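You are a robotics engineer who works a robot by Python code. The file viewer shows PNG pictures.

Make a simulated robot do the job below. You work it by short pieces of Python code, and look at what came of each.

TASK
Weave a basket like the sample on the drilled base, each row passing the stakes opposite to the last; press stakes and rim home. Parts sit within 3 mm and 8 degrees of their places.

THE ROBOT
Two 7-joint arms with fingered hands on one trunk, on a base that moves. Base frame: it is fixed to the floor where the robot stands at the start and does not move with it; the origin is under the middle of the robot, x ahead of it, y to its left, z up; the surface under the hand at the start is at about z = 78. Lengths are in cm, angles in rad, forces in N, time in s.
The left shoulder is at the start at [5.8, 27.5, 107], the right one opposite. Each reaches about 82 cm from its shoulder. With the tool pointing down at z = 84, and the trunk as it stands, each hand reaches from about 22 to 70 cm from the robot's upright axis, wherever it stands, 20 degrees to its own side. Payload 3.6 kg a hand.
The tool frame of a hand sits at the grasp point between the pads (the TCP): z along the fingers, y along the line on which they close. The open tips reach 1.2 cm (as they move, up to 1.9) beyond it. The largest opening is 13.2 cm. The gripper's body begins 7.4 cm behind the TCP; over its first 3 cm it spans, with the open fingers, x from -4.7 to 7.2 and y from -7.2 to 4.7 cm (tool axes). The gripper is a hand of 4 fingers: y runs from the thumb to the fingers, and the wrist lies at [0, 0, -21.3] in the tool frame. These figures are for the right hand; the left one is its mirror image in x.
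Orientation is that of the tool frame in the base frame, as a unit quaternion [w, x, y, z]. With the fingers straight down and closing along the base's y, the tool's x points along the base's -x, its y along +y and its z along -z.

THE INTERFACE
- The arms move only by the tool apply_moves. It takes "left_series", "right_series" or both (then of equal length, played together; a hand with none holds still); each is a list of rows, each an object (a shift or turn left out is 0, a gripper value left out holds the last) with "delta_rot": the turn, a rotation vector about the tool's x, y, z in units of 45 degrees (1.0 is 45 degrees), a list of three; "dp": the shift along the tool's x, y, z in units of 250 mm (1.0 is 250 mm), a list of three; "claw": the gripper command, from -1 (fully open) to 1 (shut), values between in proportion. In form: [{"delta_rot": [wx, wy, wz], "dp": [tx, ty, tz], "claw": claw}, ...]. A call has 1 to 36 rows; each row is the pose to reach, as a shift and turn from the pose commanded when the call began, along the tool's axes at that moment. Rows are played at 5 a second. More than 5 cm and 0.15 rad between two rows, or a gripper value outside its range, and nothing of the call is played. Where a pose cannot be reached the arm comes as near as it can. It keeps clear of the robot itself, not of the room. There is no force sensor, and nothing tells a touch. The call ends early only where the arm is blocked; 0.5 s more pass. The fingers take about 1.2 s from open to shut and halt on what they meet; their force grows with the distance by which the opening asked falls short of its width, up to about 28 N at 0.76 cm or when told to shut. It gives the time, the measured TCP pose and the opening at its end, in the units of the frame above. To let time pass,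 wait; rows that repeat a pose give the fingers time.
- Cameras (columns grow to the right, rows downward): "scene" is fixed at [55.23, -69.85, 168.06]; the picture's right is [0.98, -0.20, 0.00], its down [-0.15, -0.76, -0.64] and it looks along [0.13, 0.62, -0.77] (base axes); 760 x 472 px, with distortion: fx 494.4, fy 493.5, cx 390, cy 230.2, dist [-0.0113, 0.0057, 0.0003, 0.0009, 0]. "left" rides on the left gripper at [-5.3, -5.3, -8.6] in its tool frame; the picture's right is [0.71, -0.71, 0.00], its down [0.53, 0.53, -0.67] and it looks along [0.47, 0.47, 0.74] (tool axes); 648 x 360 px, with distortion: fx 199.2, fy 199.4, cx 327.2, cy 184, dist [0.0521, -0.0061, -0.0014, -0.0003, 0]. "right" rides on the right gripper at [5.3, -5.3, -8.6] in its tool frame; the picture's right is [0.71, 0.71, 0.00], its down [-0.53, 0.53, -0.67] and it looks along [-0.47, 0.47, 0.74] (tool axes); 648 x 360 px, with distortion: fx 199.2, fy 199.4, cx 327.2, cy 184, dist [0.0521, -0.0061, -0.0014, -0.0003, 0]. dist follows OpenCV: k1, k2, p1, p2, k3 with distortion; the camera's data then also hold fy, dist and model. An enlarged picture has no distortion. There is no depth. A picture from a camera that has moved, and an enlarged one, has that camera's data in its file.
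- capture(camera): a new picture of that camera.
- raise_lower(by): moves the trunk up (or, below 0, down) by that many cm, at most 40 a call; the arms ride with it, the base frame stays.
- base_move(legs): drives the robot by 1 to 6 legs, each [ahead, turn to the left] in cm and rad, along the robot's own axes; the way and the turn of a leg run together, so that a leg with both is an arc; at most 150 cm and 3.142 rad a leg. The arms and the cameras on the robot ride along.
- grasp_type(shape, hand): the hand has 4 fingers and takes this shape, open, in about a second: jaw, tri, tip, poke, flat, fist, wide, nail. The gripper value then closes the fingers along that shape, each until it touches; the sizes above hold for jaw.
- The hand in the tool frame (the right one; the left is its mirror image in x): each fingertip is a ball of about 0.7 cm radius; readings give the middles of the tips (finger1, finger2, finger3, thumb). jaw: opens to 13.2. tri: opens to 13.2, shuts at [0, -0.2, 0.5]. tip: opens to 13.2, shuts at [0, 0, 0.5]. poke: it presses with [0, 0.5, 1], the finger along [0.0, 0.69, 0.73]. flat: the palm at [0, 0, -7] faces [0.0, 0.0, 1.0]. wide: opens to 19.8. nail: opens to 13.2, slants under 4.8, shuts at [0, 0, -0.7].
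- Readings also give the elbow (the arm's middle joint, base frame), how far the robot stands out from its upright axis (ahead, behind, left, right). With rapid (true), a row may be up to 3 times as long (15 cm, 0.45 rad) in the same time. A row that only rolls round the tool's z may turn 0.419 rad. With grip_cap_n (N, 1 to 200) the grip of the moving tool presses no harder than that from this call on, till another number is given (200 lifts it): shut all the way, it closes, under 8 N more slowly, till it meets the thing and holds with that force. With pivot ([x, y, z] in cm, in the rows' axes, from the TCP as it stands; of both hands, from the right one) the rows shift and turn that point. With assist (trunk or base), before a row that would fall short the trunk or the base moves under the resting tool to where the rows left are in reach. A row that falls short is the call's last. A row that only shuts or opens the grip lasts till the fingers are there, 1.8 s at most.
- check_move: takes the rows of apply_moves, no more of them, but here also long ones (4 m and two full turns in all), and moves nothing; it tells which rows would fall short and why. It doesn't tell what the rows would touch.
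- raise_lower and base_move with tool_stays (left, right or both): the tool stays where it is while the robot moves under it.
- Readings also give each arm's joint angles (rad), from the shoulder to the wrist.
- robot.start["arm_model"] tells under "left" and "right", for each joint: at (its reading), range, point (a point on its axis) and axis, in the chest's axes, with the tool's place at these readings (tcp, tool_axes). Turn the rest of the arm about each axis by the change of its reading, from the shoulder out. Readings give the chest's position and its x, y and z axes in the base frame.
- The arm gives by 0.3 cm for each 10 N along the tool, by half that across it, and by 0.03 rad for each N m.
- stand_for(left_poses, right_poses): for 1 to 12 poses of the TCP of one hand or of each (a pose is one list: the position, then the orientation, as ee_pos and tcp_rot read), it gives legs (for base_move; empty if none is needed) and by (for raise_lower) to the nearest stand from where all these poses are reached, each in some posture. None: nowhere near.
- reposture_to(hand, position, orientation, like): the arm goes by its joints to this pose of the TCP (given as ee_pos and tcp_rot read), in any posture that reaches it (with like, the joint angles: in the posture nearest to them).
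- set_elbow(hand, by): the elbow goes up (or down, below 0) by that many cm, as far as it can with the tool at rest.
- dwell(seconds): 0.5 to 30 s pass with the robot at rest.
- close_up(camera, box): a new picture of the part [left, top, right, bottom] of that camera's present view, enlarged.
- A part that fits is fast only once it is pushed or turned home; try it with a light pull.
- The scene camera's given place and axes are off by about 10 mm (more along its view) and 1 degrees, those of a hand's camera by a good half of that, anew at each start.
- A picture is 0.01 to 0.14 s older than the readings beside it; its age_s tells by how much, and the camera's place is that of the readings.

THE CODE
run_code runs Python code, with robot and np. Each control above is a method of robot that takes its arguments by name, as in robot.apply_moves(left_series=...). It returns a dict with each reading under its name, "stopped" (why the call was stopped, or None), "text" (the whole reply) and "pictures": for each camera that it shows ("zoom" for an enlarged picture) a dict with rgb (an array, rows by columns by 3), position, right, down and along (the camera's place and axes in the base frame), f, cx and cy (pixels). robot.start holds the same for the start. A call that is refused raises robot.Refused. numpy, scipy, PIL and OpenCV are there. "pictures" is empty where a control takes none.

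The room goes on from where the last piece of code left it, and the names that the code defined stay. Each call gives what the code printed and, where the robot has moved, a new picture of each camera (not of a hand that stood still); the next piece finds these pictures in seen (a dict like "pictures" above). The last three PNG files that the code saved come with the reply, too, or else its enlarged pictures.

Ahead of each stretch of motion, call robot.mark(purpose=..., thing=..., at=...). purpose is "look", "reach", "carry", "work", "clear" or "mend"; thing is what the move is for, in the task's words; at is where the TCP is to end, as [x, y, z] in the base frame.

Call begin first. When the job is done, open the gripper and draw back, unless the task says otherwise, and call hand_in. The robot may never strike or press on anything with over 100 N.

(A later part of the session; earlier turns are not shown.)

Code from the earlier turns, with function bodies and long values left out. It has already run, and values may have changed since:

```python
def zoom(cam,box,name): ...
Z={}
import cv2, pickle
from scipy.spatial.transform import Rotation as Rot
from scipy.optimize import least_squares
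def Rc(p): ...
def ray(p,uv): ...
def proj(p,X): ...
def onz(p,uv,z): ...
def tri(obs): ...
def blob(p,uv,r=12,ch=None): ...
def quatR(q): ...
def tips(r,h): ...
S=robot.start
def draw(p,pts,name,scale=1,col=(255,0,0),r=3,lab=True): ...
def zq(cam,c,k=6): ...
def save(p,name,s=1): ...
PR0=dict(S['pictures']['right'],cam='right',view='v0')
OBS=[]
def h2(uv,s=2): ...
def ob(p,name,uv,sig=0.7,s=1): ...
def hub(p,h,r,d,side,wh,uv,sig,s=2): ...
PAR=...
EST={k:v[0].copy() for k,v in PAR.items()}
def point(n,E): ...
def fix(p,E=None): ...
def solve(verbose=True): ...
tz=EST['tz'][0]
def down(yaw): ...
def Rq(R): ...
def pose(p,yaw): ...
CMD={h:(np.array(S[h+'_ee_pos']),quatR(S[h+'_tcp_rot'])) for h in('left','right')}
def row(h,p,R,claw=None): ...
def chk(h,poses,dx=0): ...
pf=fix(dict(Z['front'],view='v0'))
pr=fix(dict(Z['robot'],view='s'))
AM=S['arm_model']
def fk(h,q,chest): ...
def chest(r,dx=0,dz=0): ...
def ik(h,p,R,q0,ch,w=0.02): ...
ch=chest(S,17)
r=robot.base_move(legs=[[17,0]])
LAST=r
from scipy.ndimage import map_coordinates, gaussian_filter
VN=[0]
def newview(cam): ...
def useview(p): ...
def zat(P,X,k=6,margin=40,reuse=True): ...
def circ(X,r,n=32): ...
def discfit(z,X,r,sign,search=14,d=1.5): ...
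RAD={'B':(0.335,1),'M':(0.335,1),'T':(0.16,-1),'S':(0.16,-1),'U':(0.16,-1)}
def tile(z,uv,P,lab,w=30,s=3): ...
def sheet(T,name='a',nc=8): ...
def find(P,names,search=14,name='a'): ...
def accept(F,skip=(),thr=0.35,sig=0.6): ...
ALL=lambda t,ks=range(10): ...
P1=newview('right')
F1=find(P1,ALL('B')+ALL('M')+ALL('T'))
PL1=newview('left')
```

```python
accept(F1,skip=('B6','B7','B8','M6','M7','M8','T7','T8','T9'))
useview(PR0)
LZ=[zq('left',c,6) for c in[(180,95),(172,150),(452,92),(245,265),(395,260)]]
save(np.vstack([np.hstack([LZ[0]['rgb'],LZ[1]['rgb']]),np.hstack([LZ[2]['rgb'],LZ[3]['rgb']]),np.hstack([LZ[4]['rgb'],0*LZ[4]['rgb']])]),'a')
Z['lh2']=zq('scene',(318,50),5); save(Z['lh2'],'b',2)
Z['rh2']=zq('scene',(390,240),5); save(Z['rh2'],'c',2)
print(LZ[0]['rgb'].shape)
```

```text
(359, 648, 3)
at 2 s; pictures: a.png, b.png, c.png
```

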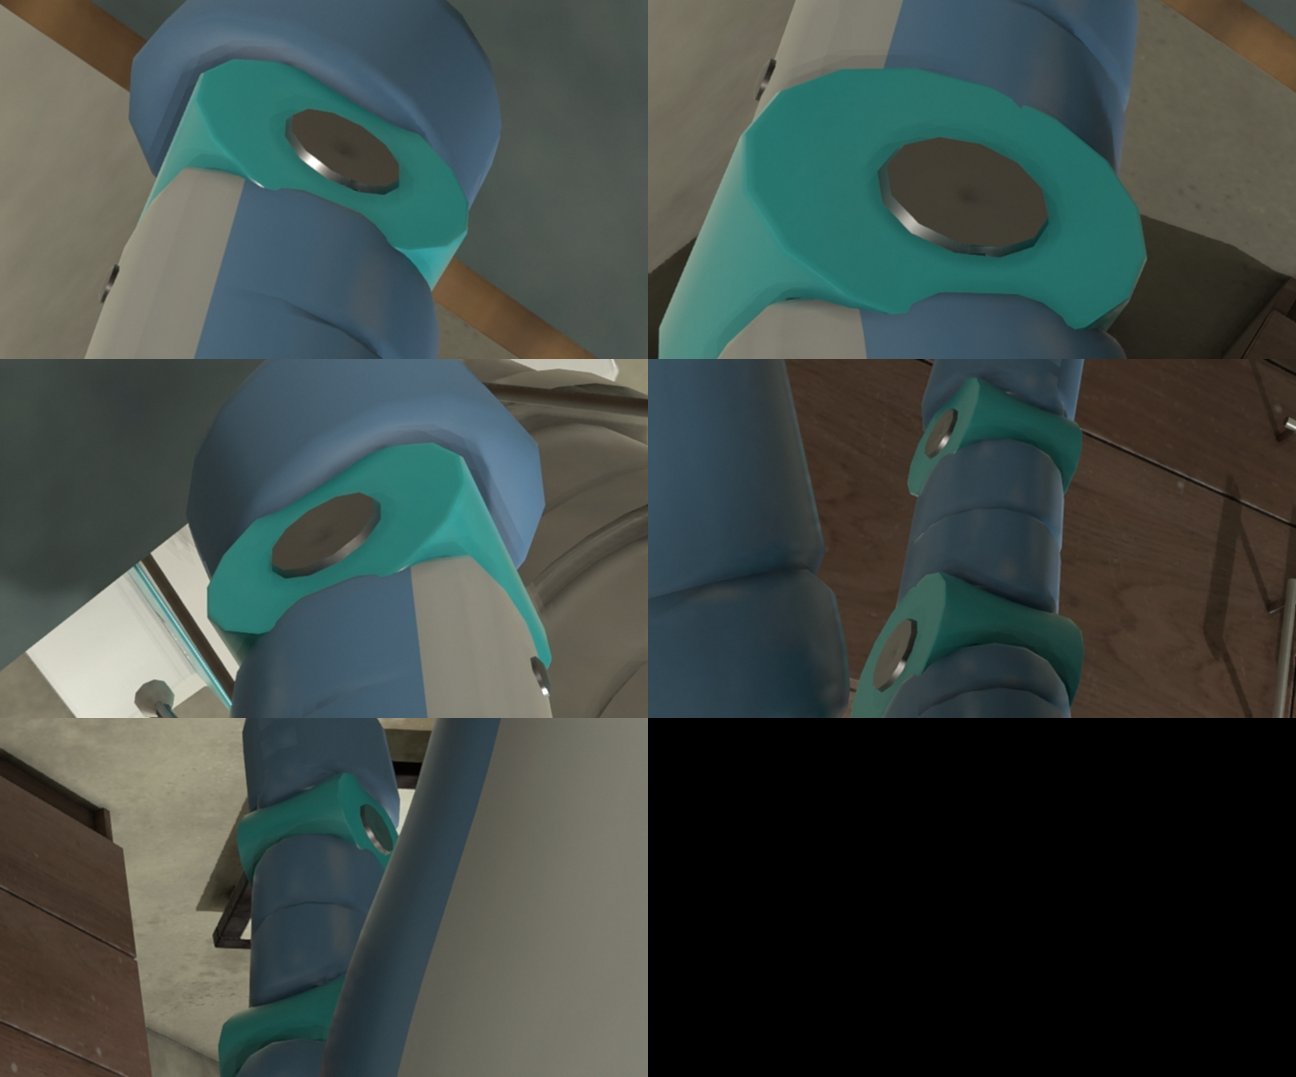

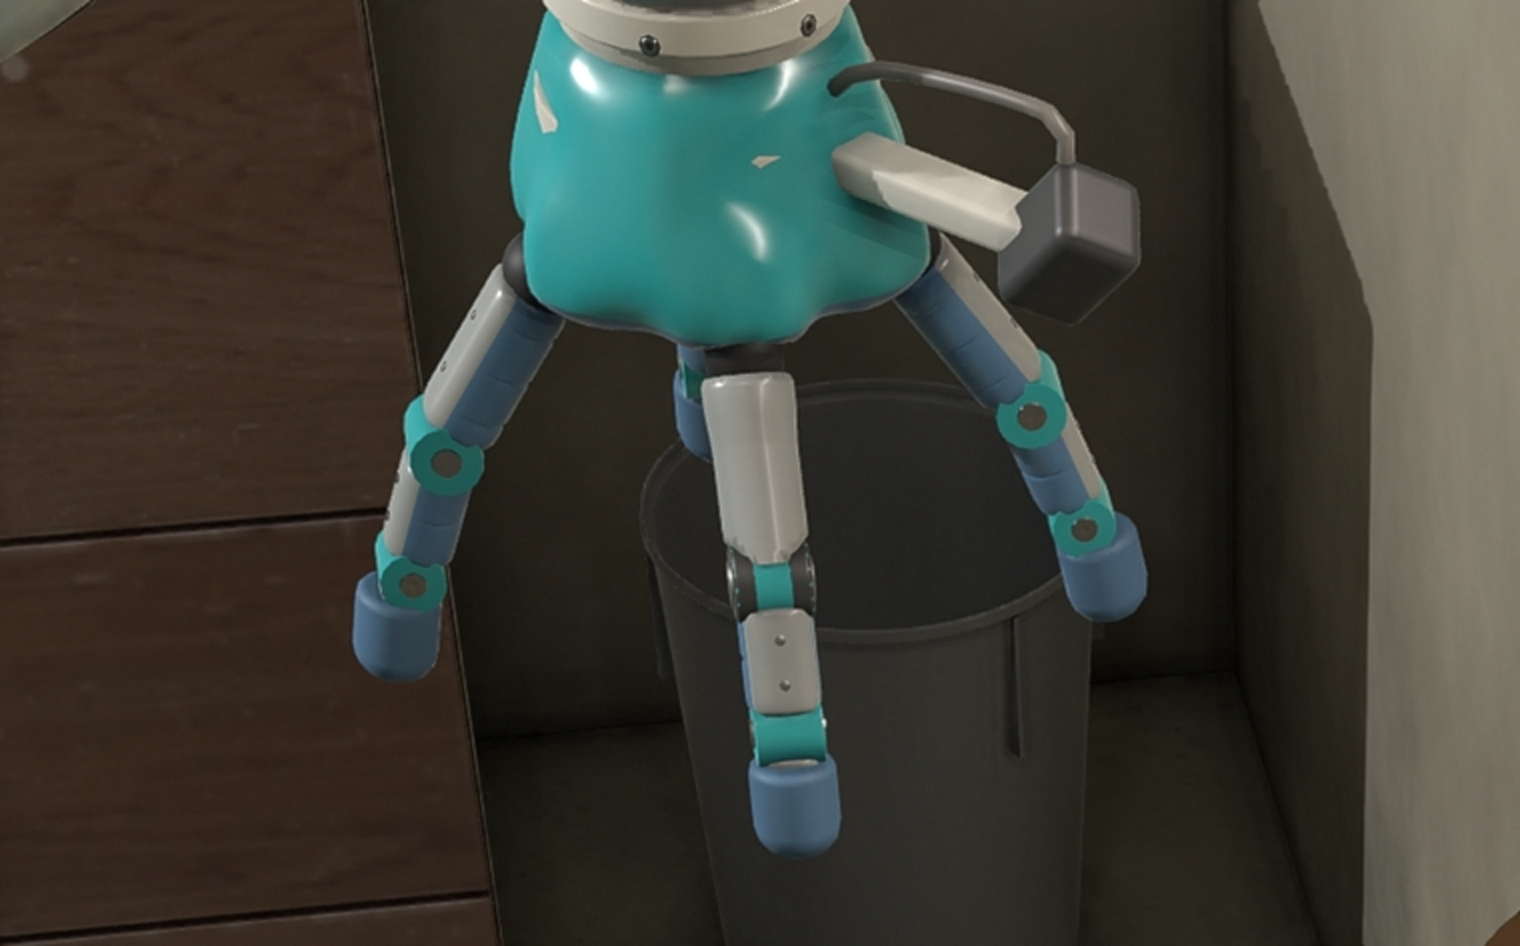

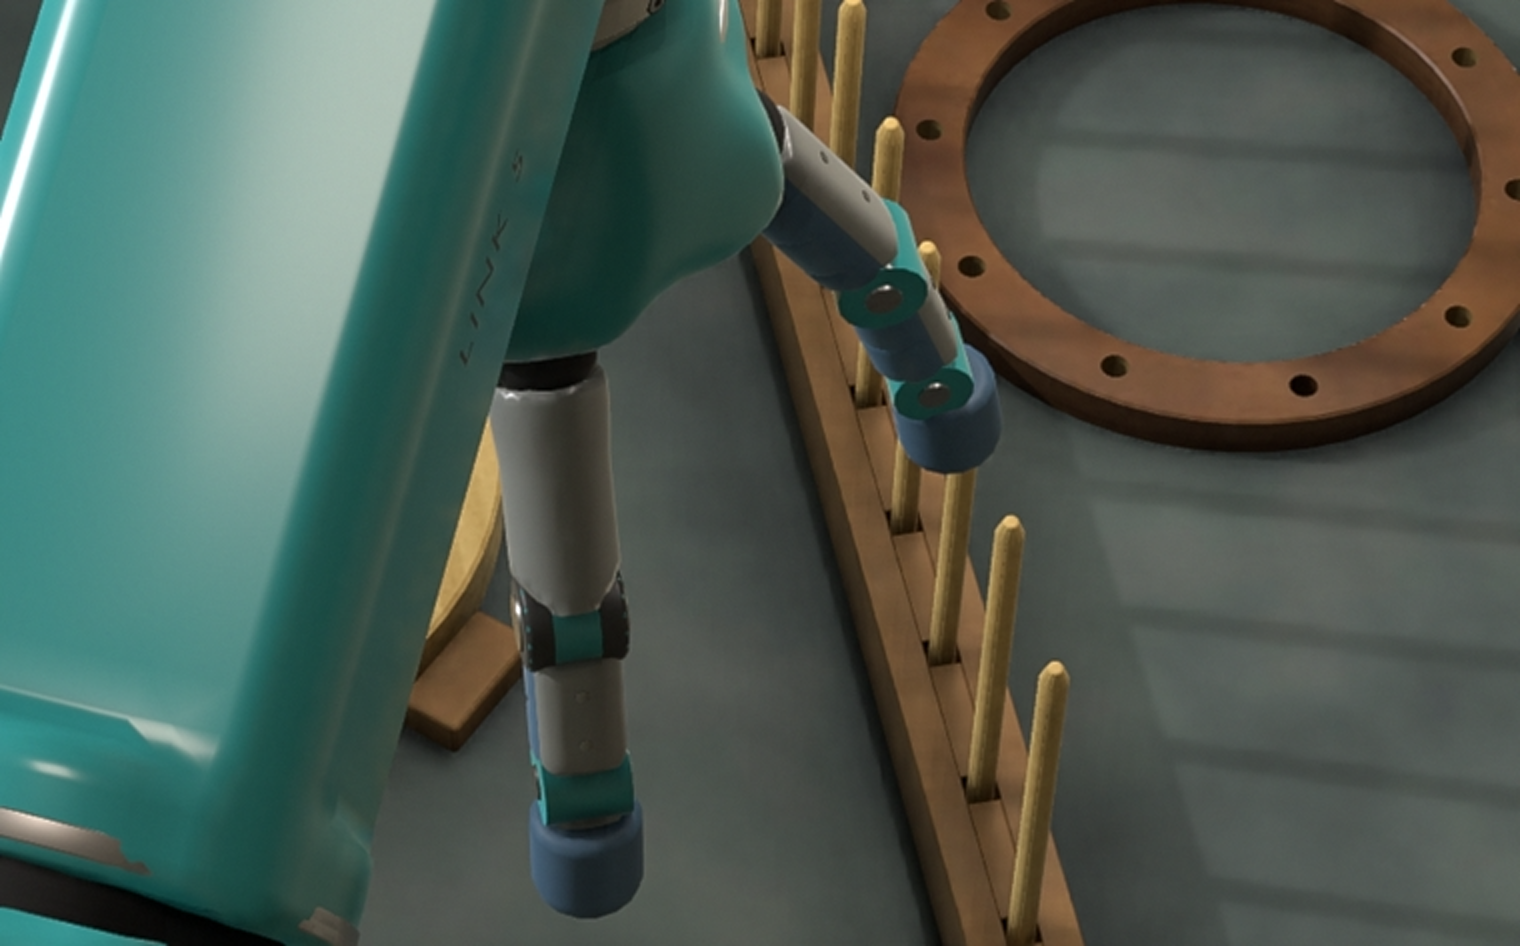

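```python
for z in LZ: z['view']=PL1['view']
Z['lh2']['view']=Z['rh2']['view']='s'; useview(PL1)
# hubs seen by a hand's own camera use that picture's own pose
def hubc(z,h,r,d,side,wh,uv,sig): ob(z,('H',tuple(r[h+'_ee_pos']),tuple(r[h+'_tcp_rot']),d,side,wh),uv,sig,1)
for z in LZ: z['view']='own'
hubc(LZ[0],'left',LAST,(-1,0),(0,-1),'d',(345,150),8); hubc(LZ[1],'left',LAST,(-1,0),(0,-1),'m',(966-648,194),8)
hubc(LZ[2],'left',LAST,(0,-1),(-1,0),'d',(325,535-359),8)
hubc(LZ[3],'left',LAST,(0,1),(-1,0),'d',(939-648,433-359),4); hubc(LZ[3],'left',LAST,(0,1),(-1,0),'m',(893-648,654-359),4)
hubc(LZ[4],'left',LAST,(1,0),(0,-1),'d',(378,828-718),4)
for d,wh,uv in [((1,0),'m',(446,463)),((1,0),'d',(412,585)),((-1,0),'m',(1031,416)),((-1,0),'d',(1084,529))]: hub(Z['lh2'],'left',LAST,d,(0,-1),wh,uv,2)
hub(Z['rh2'],'right',LAST,(-1,0),(0,-1),'m',(884,297),2); hub(Z['rh2'],'right',LAST,(-1,0),(0,-1),'d',(933,395),2)
PR0['view']='own'
for k in('rbase','rr1','rr2','rr3'): Z[k]['view']='v0'
PAR['Vv0']=(np.zeros(6),[.03,.03,.03,.0012,.0012,.0012])
sd=solve()
for h in CMD:
    CMD[h]=(CMD[h][0]+np.array(LAST['robot x, y, heading'][:2]+[0])*0+np.array(LAST[h+'_ee_pos'])-np.array(S[h+'_ee_pos']),down(0))
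print(CMD)
```

```text
rms 0.42935774927055165
scene [ 0.534 -0.485  0.455 -0.008  0.027 -0.016] +- [0.108 0.148 0.181 0.001 0.001 0.001]
right [ 0.428 -0.316  1.525  0.004  0.007  0.007] +- [0.032 0.131 0.149 0.001 0.001 0.001]
left [ 0.315 -0.059 -0.167 -0.003  0.001 -0.007] +- [0.062 0.138 0.15  0.005 0.005 0.003]
B [58.459 -0.572 80.968 -1.567] +- [0.034 0.058 0.206 0.001]
R [7.02] +- [0.011]
M [85.14   4.113 80.397 -1.569] +- [0.063 0.069 0.211 0.001]
S [86.4   29.616 91.169 -2.194] +- [0.069 0.103 0.208 0.002]
T [ 75.07  -16.682  75.046 -13.095  75.07   -9.598  75.011  -5.873  75.026  -2.393  75.005   1.222  74.959   4.934  74.967   8.427  74.963  12.022  74.898
  15.658] +- [0.044 0.047]
Tz [90.817] +- [0.203]
K [ 73.92  -18.527  76.298 -18.51   73.719  17.499] +- [0.051 0.052 0.053 0.053 0.058 0.089]
Kz [81.518] +- [0.208]
tz [79.205] +- [0.212]
L [73.666 24.009 77.257 24.002] +- [0.064 0.105 0.069 0.105]
hm [ 5.932 -4.048  0.747] +- [0.027 0.194 0.032]
hd [ 6.932 -1.406  0.708] +- [0.03  0.195 0.03 ]
ht [ 7.5    0.487 -0.   ] +- [0.06  0.183 0.01 ]
Vr1 [ 0.028  0.002 -0.037 -0.001 -0.001 -0.001] +- [0.026 0.024 0.03  0.001 0.001 0.001]
Vv0 [-0.022 -0.002  0.047  0.001  0.001  0.001] +- [0.027 0.025 0.028 0.001 0.001 0.001]
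Vl2 [0. 0. 0. 0. 0. 0.] +- [0.03  0.03  0.03  0.001 0.001 0.001]
{'left': (array([ 61.49,  23.51, 109.58]), array([[-1.,  0.,  0.],
       [ 0.,  1.,  0.],
       [ 0.,  0., -1.]])), 'right': (array([ 63.73, -20.72, 104.72]), array([[-1.,  0.,  0.],
       [ 0.,  1.,  0.],
       [ 0.,  0., -1.]]))}
at 2 s; pictures: none, as the robot has not moved
```

```python
from scipy.spatial.transform import Slerp
CL={'left':-1.,'right':-1.}
def claw(w,full=13.2): return float(np.clip(1-2*w/full,-1,1))
def plan(h,wps,v=18,w=0.62,start=None,ramp=0.3):
    """wps: dicts p,R,c,v,b(blend radius at this point). returns list of (p,R,c) at 5 Hz"""
    p0,R0,c0=start or (CMD[h][0],CMD[h][1],CL[h])
    P=[np.array(p0,float)];Rs=[R0];C=[c0];V=[];B=[0]
    for a in wps:
        P.append(np.array(a.get('p',P[-1]),float)); R=a.get('R',Rs[-1]); Rs.append(down(R) if np.isscalar(R) else R)
        C.append(a.get('c',C[-1])); V.append(a.get('v',v)); B.append(a.get('b',0))
    n=len(wps); s=np.linspace(0,n,n*200+1); P=np.array(P)
    X=np.array([np.interp(s,range(n+1),P[:,i]) for i in range(3)]).T
    L=np.linalg.norm(np.diff(P,axis=0),axis=1)
    for i in range(1,n):
        b=min(B[i],0.5*L[i-1],0.5*L[i])
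        if b>1e-3:
            a0,a1=i-b/L[i-1],i+b/L[i]; A=P[i]+(P[i-1]-P[i])*b/L[i-1]; E=P[i]+(P[i+1]-P[i])*b/L[i]
            m=(s>a0)&(s<a1); t=np.interp(s[m],[a0,i,a1],[0,.5,1])[:,None]
            X[m]=(1-t)**2*A+2*t*(1-t)*P[i]+t*t*E
    sl=Slerp(range(n+1),Rot.from_matrix(np.array(Rs))); RR=sl(s); CC=np.interp(s,range(n+1),C)
    seg=np.minimum(((s[1:]+s[:-1])/2).astype(int),n-1)
    dt=np.maximum.reduce([np.linalg.norm(np.diff(X,axis=0),axis=1)/np.array(V)[seg],(RR[:-1].inv()*RR[1:]).magnitude()/w,np.abs(np.diff(CC))/1.5])+1e-7
    tau=np.r_[0,np.cumsum(dt)]; T0=tau[-1]; ra=min(ramp,T0); N=max(1,int(np.ceil((T0+ra)/0.2-1e-6))); T=N*0.2
    tt=np.linspace(0,T,N*20+1); sp=np.clip(np.minimum(tt,T-tt)/max(ra,1e-3),0,1); pr=np.r_[0,np.cumsum((sp[1:]+sp[:-1])/2)]; pr=pr/pr[-1]*T0
    ss=np.interp(pr[20::20],tau,s); ss[-1]=n
    return [(np.array([np.interp(a,s,X[:,i]) for i in range(3)]),sl(a).as_matrix(),float(np.interp(a,s,CC))) for a in ss]
LOG=[]
def report(r,hs):
    for h in hs:
        p=np.array(r[h+'_ee_pos']);R=quatR(r[h+'_tcp_rot'])
        print(h,'pos',p,'err',p-CMD[h][0],'rot err',Rot.from_matrix(R@CMD[h][1].T).as_rotvec(),'w',r[h+'_grip_width'],'q',np.array(r[h+'_joint angles']))
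def play(left=None,right=None,quiet=False,**kw):
    global LAST
    tr={h:list(t) for h,t in(('left',left),('right',right)) if t}
    n=max(len(t) for t in tr.values())
    for h in tr: tr[h]+= [tr[h][-1]]*(n-len(tr[h]))
    for i in range(0,n,36):
        r=robot.apply_moves(**{h+'_series':[row(h,*a) for a in t[i:i+36]] for h,t in tr.items()},**kw)
        LAST=r
        for h,t in tr.items():
            a=t[i:i+36][-1]; CMD[h]=(a[0].copy(),a[1].copy()); CL[h]=a[2]
        LOG.append(({h:CMD[h] for h in tr},{k:v for k,v in r.items() if k!='pictures'}))
        if r['stopped']:
            print('STOPPED',r['stopped']); print(r['text']); raise RuntimeError('stopped')
    if not quiet: print('t',r['clock'],'rows',n); report(r,tr)
    return r
def test(left=None,right=None):
    tr={h:list(t) for h,t in(('left',left),('right',right)) if t}
    n=max(len(t) for t in tr.values())
    for h in tr: tr[h]+= [tr[h][-1]]*(n-len(tr[h]))
    idx=np.unique(np.round(np.linspace(0,n-1,min(n,36))).astype(int))
    t=robot.check_move(**{h+'_series':[row(h,*t[i]) for i in idx] for h,t in tr.items()})['text']
    ok='fall short' not in t
    if not ok: print(t)
    return ok
def hold(h,c=None,n=1): return [(CMD[h][0],CMD[h][1],CL[h] if c is None else c)]*n
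T0=point(('T',0),EST)
tr=plan('right',[dict(p=[T0[0],T0[1],94.0],R=-45,c=claw(2.4))])
if test(right=tr):
    robot.mark(purpose='reach',thing='stake',at=[T0[0],T0[1],94.0])
    r=play(right=tr); print(r['right_fingertips'])
```

```text
t 4.5 rows 8
right pos [ 75.01 -16.64  94.04] err [-0.06   0.042  0.04 ] rot err [-0.004 -0.    -0.   ] w 2.35 q [ 1.676  0.679 -1.197  1.115  1.641 -1.721  0.01 ]
[[1.84, 0.06, 0.48], [0.04, 1.86, 0.48], [-1.83, 0.03, 0.49], [0.08, -1.72, 0.46]]
at 5 s; pictures: scene, right
```

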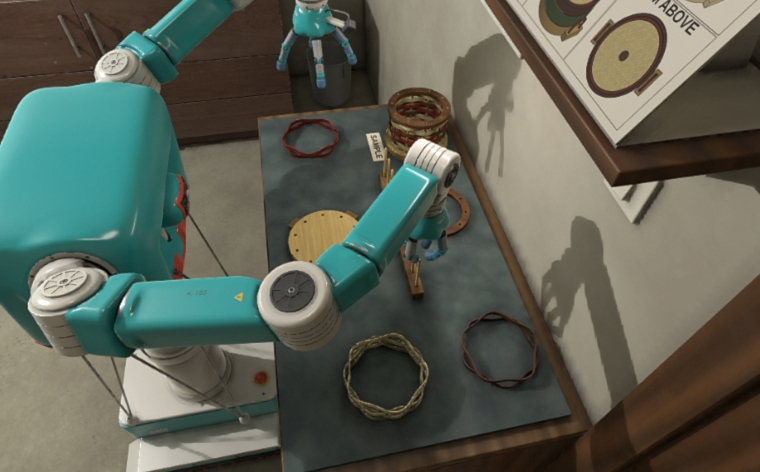

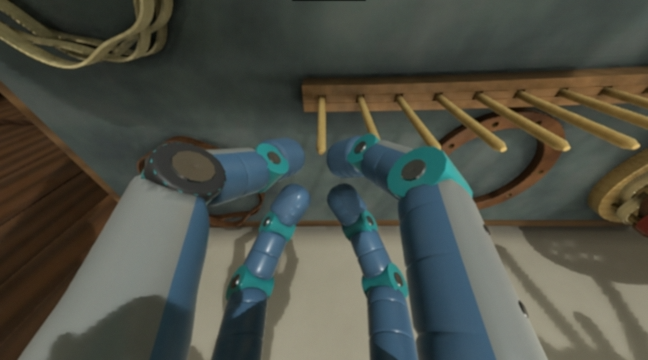

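```python
P2=newview('right'); F2=find(P2,ALL('T')+ALL('M'),search=22)
z=zq('right',(320,150),3); z['view']=P2['view']; 
pts=[point(('T',0),EST),point(('K',0),EST),point(('K',1),EST),point(('K0b',0),EST)]+list(tips(LAST,'right'))
draw(z,proj(fix(z),np.array(pts)),'b',2)
zs=zq('scene',(425,250),6); zs['view']='s'; draw(zs,proj(fix(zs),np.array(pts)),'c',2)
```

```text
at 5 s; pictures: a.png, b.png, c.png
```

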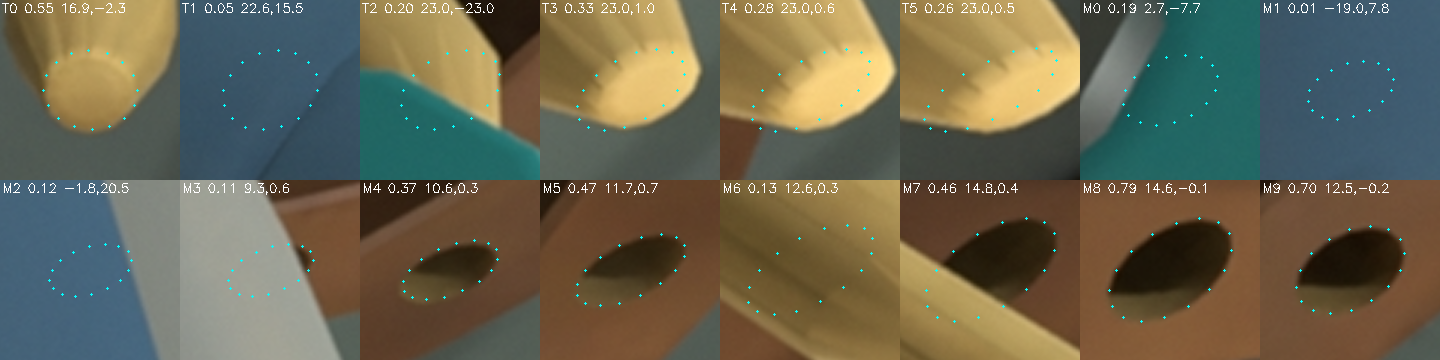

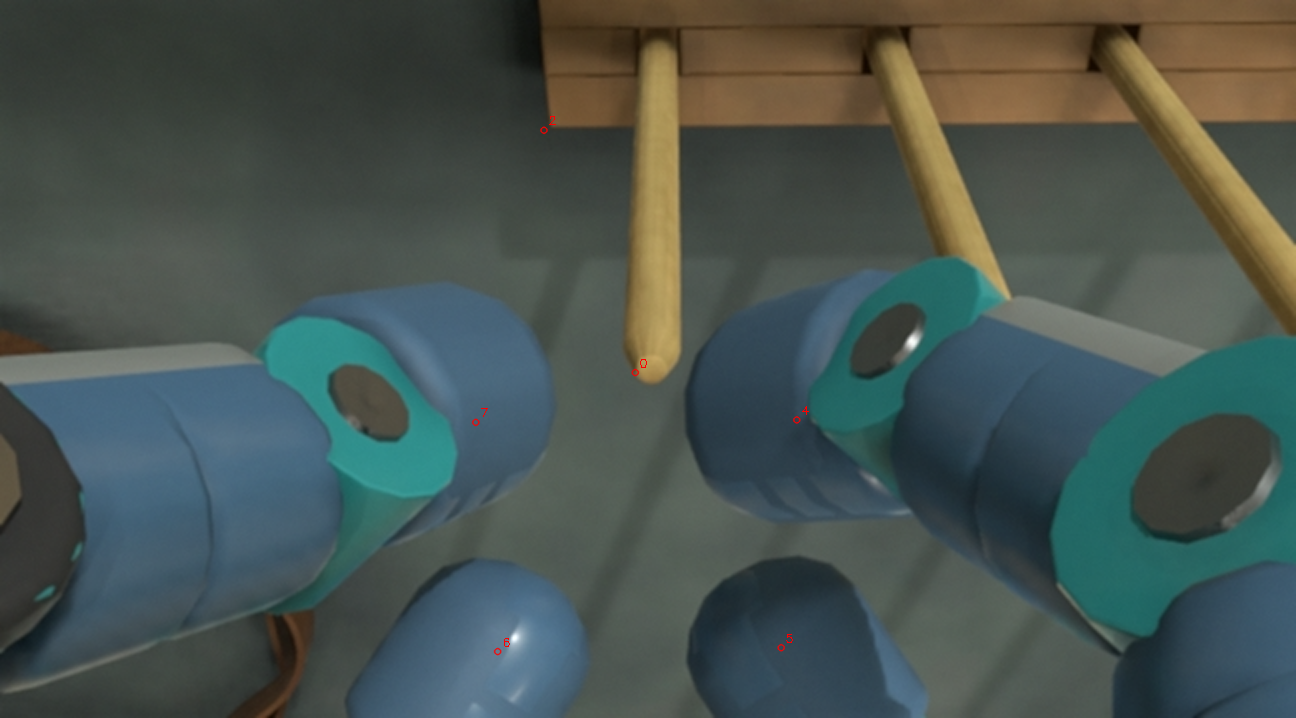

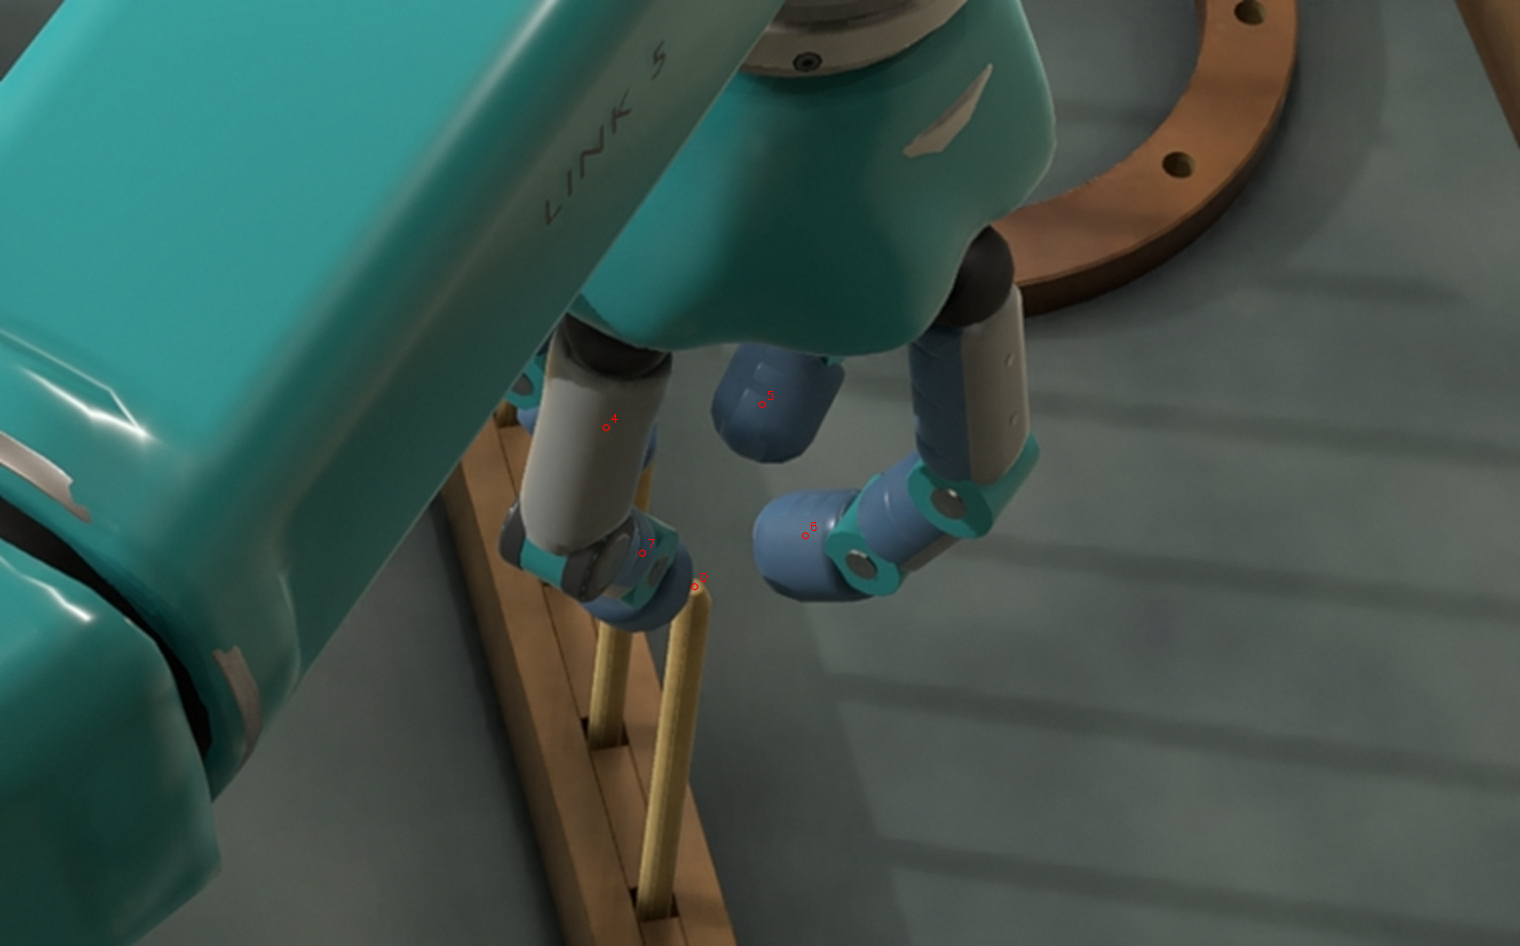

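```python
RAD['T']=RAD['S']=RAD['U']=(0.15,-1)
accept(F2,skip=('M7','T3','T4','T5'),sig=1.0)
ob(z,('K',1),(550,127),0.8,2)
sd=solve(False)
F2b=find(P2,[('T',k) for k in (3,4,5,6)]+ALL('S'),search=16)
for k in('scene','right','B','R','M','T','Tz','tz','V'+P2['view']): print(k,EST[k],sd[k][:6])
```

```text
rms 0.4578687896052746
scene [ 0.51  -0.423  0.583 -0.007  0.028 -0.017] [0.102 0.144 0.171 0.001 0.001 0.001]
right [ 0.415 -0.313  1.598  0.004  0.007  0.006] [0.03  0.131 0.147 0.001 0.001 0.001]
B [58.475 -0.506 80.952 -1.566] [0.03  0.051 0.202 0.001]
R [7.017] [0.01]
M [85.145  4.211 80.383 -1.568] [0.055 0.056 0.204 0.001]
T [ 75.077 -16.597  75.051 -13.02   75.074  -9.524  75.014  -5.8    75.028  -2.32   75.006   1.296  74.959   5.009  74.965   8.503  74.961  12.1    74.896
  15.738] [0.037 0.037 0.037 0.041 0.037 0.043]
Tz [90.8] [0.199]
tz [79.206] [0.206]
Vr3 [-0.063 -0.007  0.017 -0.    -0.001 -0.001] [0.032 0.025 0.029 0.001 0.001 0.001]
at 5 s; pictures: a.png
```

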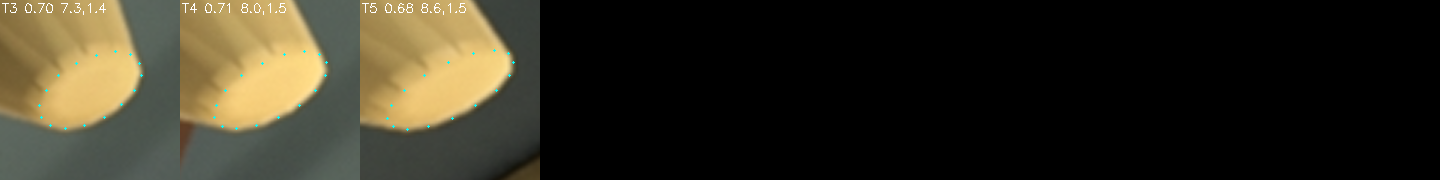

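```python
VS=[.05,.05,.05,.002,.002,.002]
for k in PAR:
    if k[0]=='V': PAR[k]=(np.zeros(6),VS)
def useview(p):
    if p['cam']!='scene': PAR.setdefault('V'+p['view'],(np.zeros(6),VS))
accept(F2b,sig=1.0)
sd=solve(False)
for k in PAR:
    if k in('scene','right','B','R','M','T','Tz','tz') or k[0]=='V': print(k,EST[k],sd[k][:6])
def he(P,r):
    h=P['cam'];R=quatR(r[h+'_tcp_rot']); return R.T@(P['position']-np.array(r[h+'_ee_pos'])),R.T@Rc(P)
print(he(P2,LAST)); print(he(S['pictures']['right']|{'cam':'right'},S)); print(he(S['pictures']['left']|{'cam':'left'},S))
```

```text
rms 0.42053879472141203
scene [ 0.479 -0.457  0.614 -0.007  0.028 -0.017] [0.104 0.145 0.178 0.001 0.001 0.001]
right [ 0.407 -0.313  1.58   0.004  0.008  0.007] [0.032 0.131 0.148 0.001 0.001 0.001]
B [58.462 -0.556 81.027 -1.566] [0.032 0.059 0.206 0.001]
R [7.008] [0.011]
M [85.108  4.153 80.44  -1.568] [0.059 0.066 0.208 0.001]
T [ 75.033 -16.628  75.015 -13.05   75.038  -9.56   74.983  -5.834  74.998  -2.361  74.976   1.248  74.929   4.952  74.939   8.441  74.936  12.033  74.872
  15.666] [0.041 0.046 0.041 0.049 0.041 0.051]
Tz [90.854] [0.202]
tz [79.263] [0.21]
Vr1 [ 0.096  0.016 -0.056 -0.001 -0.002 -0.001] [0.037 0.03  0.037 0.001 0.001 0.001]
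Vv0 [-0.023  0.031  0.052  0.002  0.001  0.002] [0.039 0.034 0.036 0.001 0.001 0.001]
Vl2 [-0. -0. -0. -0.  0. -0.] [0.05  0.05  0.05  0.002 0.002 0.002]
Vr3 [-0.115 -0.03   0.071 -0.     0.001 -0.   ] [0.043 0.034 0.043 0.001 0.001 0.001]
(array([ 5.307, -5.282, -8.643]), array([[ 0.706, -0.527, -0.473],
       [ 0.708,  0.526,  0.472],
       [ 0.   , -0.668,  0.744]]))
(array([ 5.19 , -5.227, -8.64 ]), array([[ 0.707, -0.525, -0.473],
       [ 0.707,  0.525,  0.473],
       [-0.   , -0.669,  0.743]]))
(array([-5.263, -5.3  , -8.451]), array([[ 0.707,  0.527,  0.472],
       [-0.707,  0.526,  0.473],
       [ 0.001, -0.668,  0.744]]))
at 5 s; pictures: none, as the robot has not moved
```

```python
HEN={'right':(np.array([5.27,-5.27,-8.62]),np.array([[.7071,-.5258,-.4728],[.7071,.5258,.4728],[0,-.6686,.7436]])),
     'left':(np.array([-5.27,-5.27,-8.62]),np.array([[.7071,.5258,.4728],[-.7071,.5258,.4728],[0,-.6686,.7436]]))}
for h in HEN:
    u,_,vt=np.linalg.svd(HEN[h][1]); HEN[h]=(HEN[h][0],u@vt)
def handeye(h):
    t,R=HEN[h]; c=EST[h]; return t+R@c[:3],R@Rot.from_rotvec(c[3:]).as_matrix()
def truepose(P):
    f=fix(P); t,R=handeye(P['cam']); Rt=Rc(f)@R.T
    return f['position']-Rt@t,Rt
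tp,tR=truepose(P2); print(tp,tp-CMD['right'][0],Rot.from_matrix(tR@CMD['right'][1].T).as_rotvec(),handeye('right')[0])
T0=point(('T',0),EST)
off=0.5*((tp-CMD['right'][0])+(np.array(LAST['right_ee_pos'])-CMD['right'][0])); print(off)
g=np.array([T0[0]-off[0],T0[1]-off[1],90.0])
robot.mark(purpose='reach',thing='stake',at=g.tolist())
tr=plan('right',[dict(p=g,c=claw(1.8))],v=8)
tr+=[(g,tr[-1][1],1.0)]
r=play(right=tr,grip_cap_n=12); print(r['right_fingertips'])
zs=zq('scene',(425,262),6); zs['view']='s'; draw(zs,proj(fix(zs),tips(LAST,'right')),'c',2)
z=zq('right',(320,150),3); save(z,'b',2)
```

```text
[ 74.997 -16.742  93.987] [-0.073 -0.059 -0.013] [-0.004  0.    -0.001] [ 4.976 -4.4   -7.236]
[-0.066 -0.008  0.014]
t 7.3 rows 6
right pos [ 74.89 -16.8   90.17] err [-0.21 -0.18  0.17] rot err [-0.004 -0.    -0.   ] w 1.22 q [ 1.625  0.679 -1.239  1.154  1.627 -1.648  0.026]
[[0.68, 0.03, 0.17], [0.0, 0.49, 0.29], [-0.69, 0.0, 0.24], [0.04, -0.85, 0.29]]
at 7 s; pictures: scene, right, c.png, b.png
```

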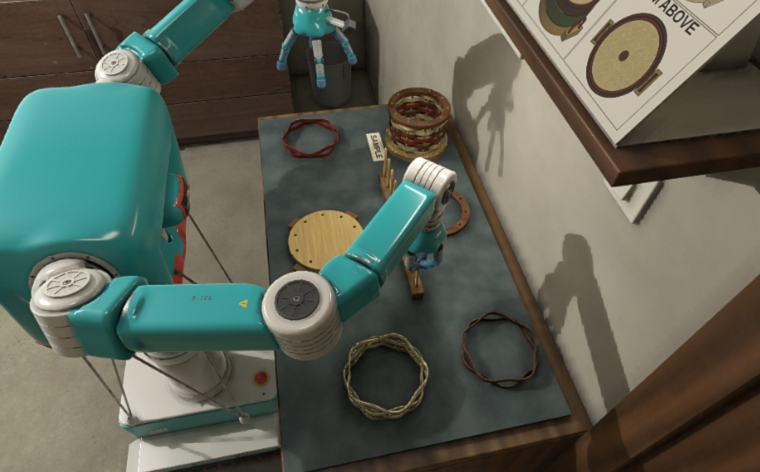

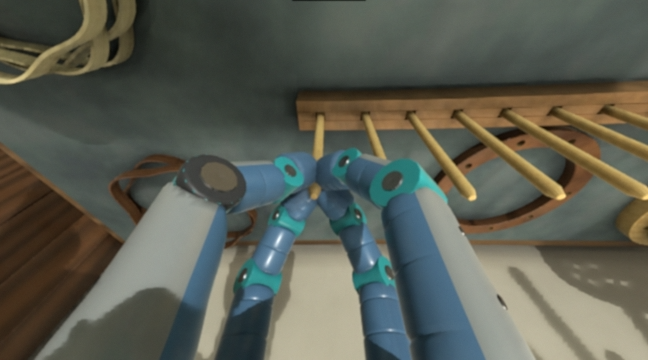

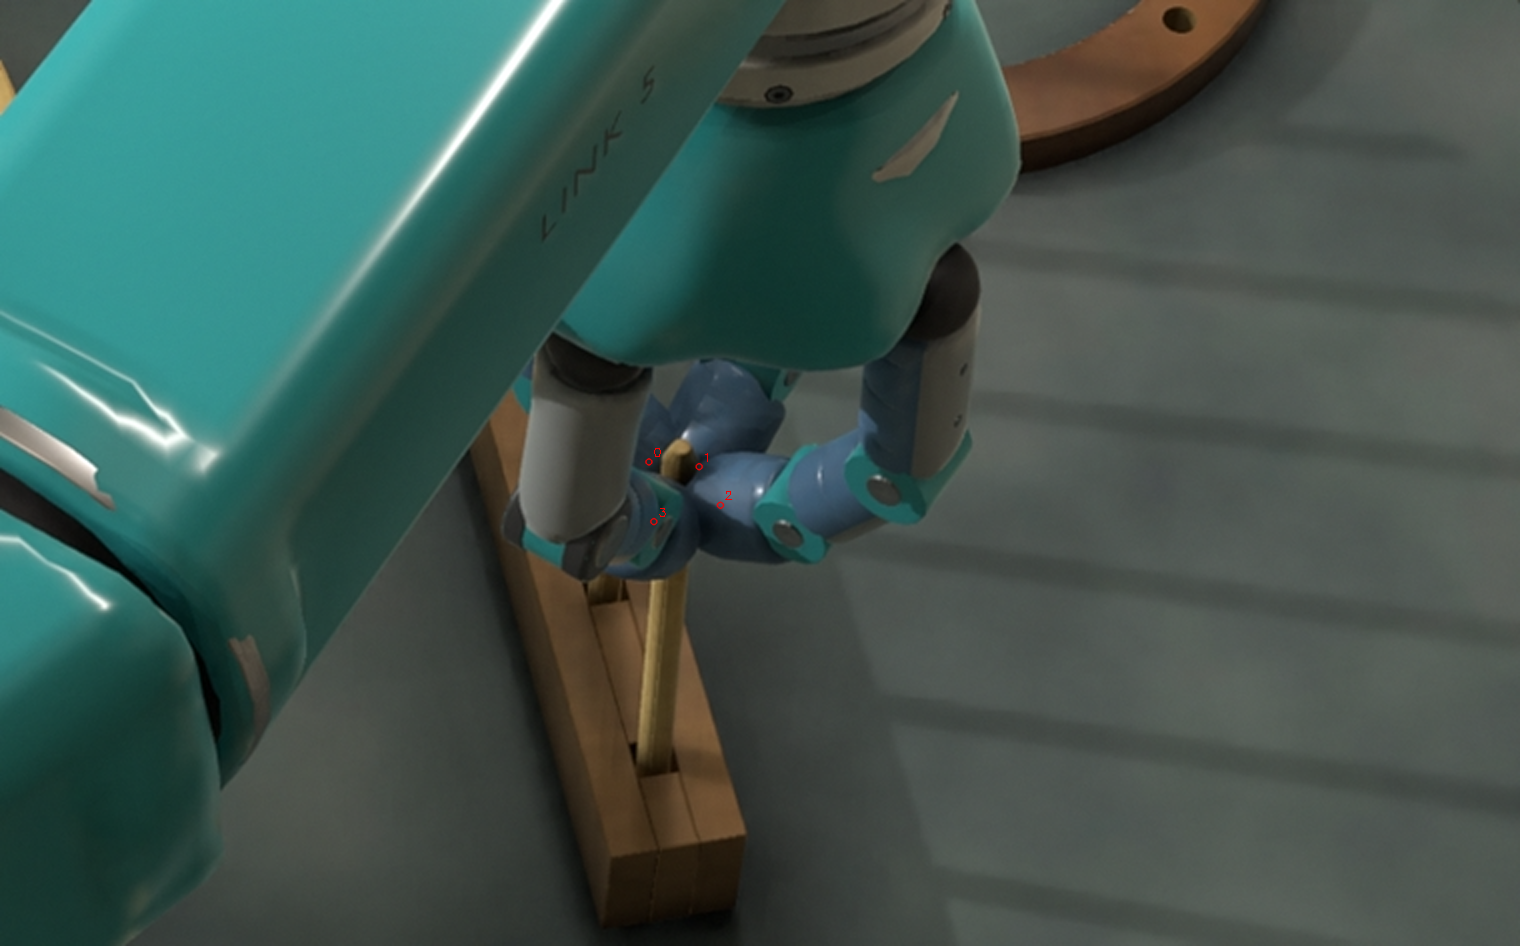

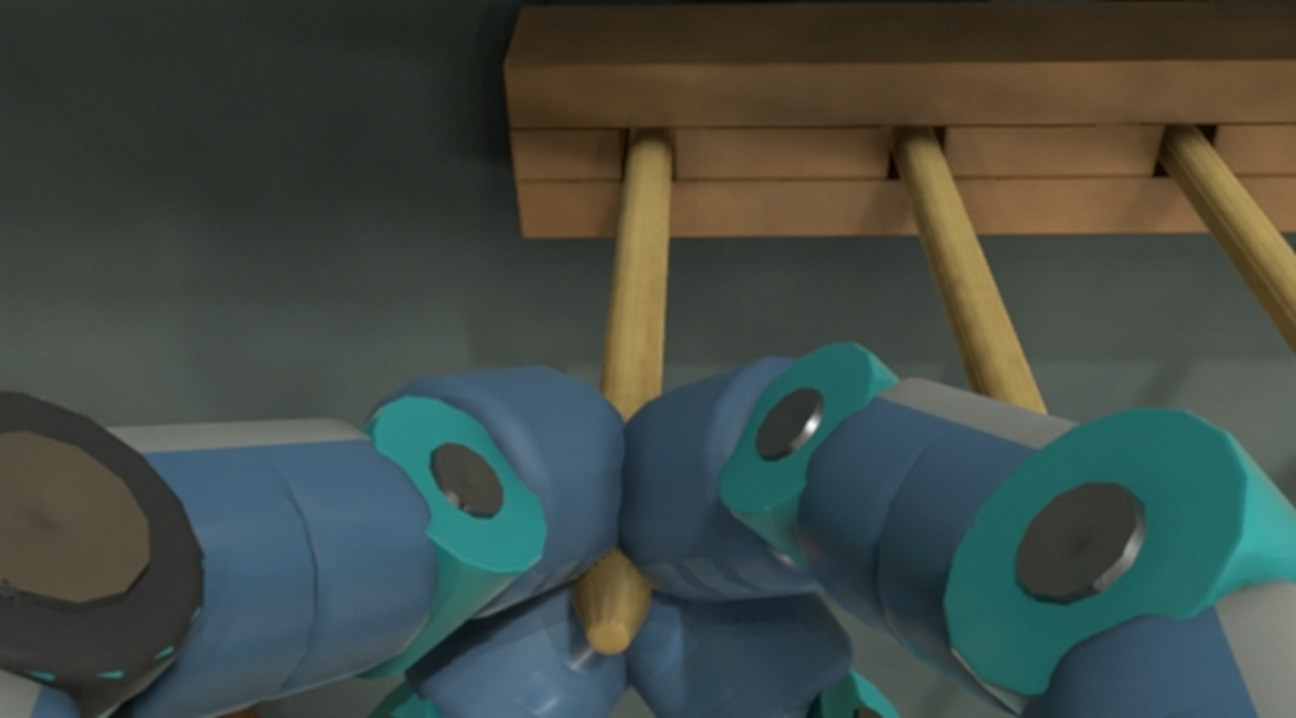

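```python
P3=newview('right'); F3=find(P3,ALL('T',[3,4,5])+ALL('M',[4,5,8,9]),search=25); accept(F3,sig=1.0)
zg=zat(P3,[74.9,-16.7,90.85],reuse=False); G3=LAST
g=CMD['right'][0]+[0,0,3.6]
robot.mark(purpose='carry',thing='stake',at=g.tolist())
r=play(right=plan('right',[dict(p=g)],v=7)); print(r['right_fingertips'])
zs=zq('scene',(420,255),6); zs['view']='s'; save(zs,'c',2)
z=zq('right',(320,150),3); save(z,'b',2)
```

```text
t 8.8 rows 5
right pos [ 74.86 -16.63  93.76] err [-0.24 -0.01  0.16] rot err [-0.004 -0.    -0.   ] w 1.22 q [ 1.679  0.681 -1.211  1.122  1.649 -1.71   0.012]
[[0.68, 0.03, 0.17], [0.0, 0.49, 0.29], [-0.69, 0.0, 0.24], [0.04, -0.85, 0.29]]
at 9 s; pictures: scene, right, a.png, c.png, b.png
```

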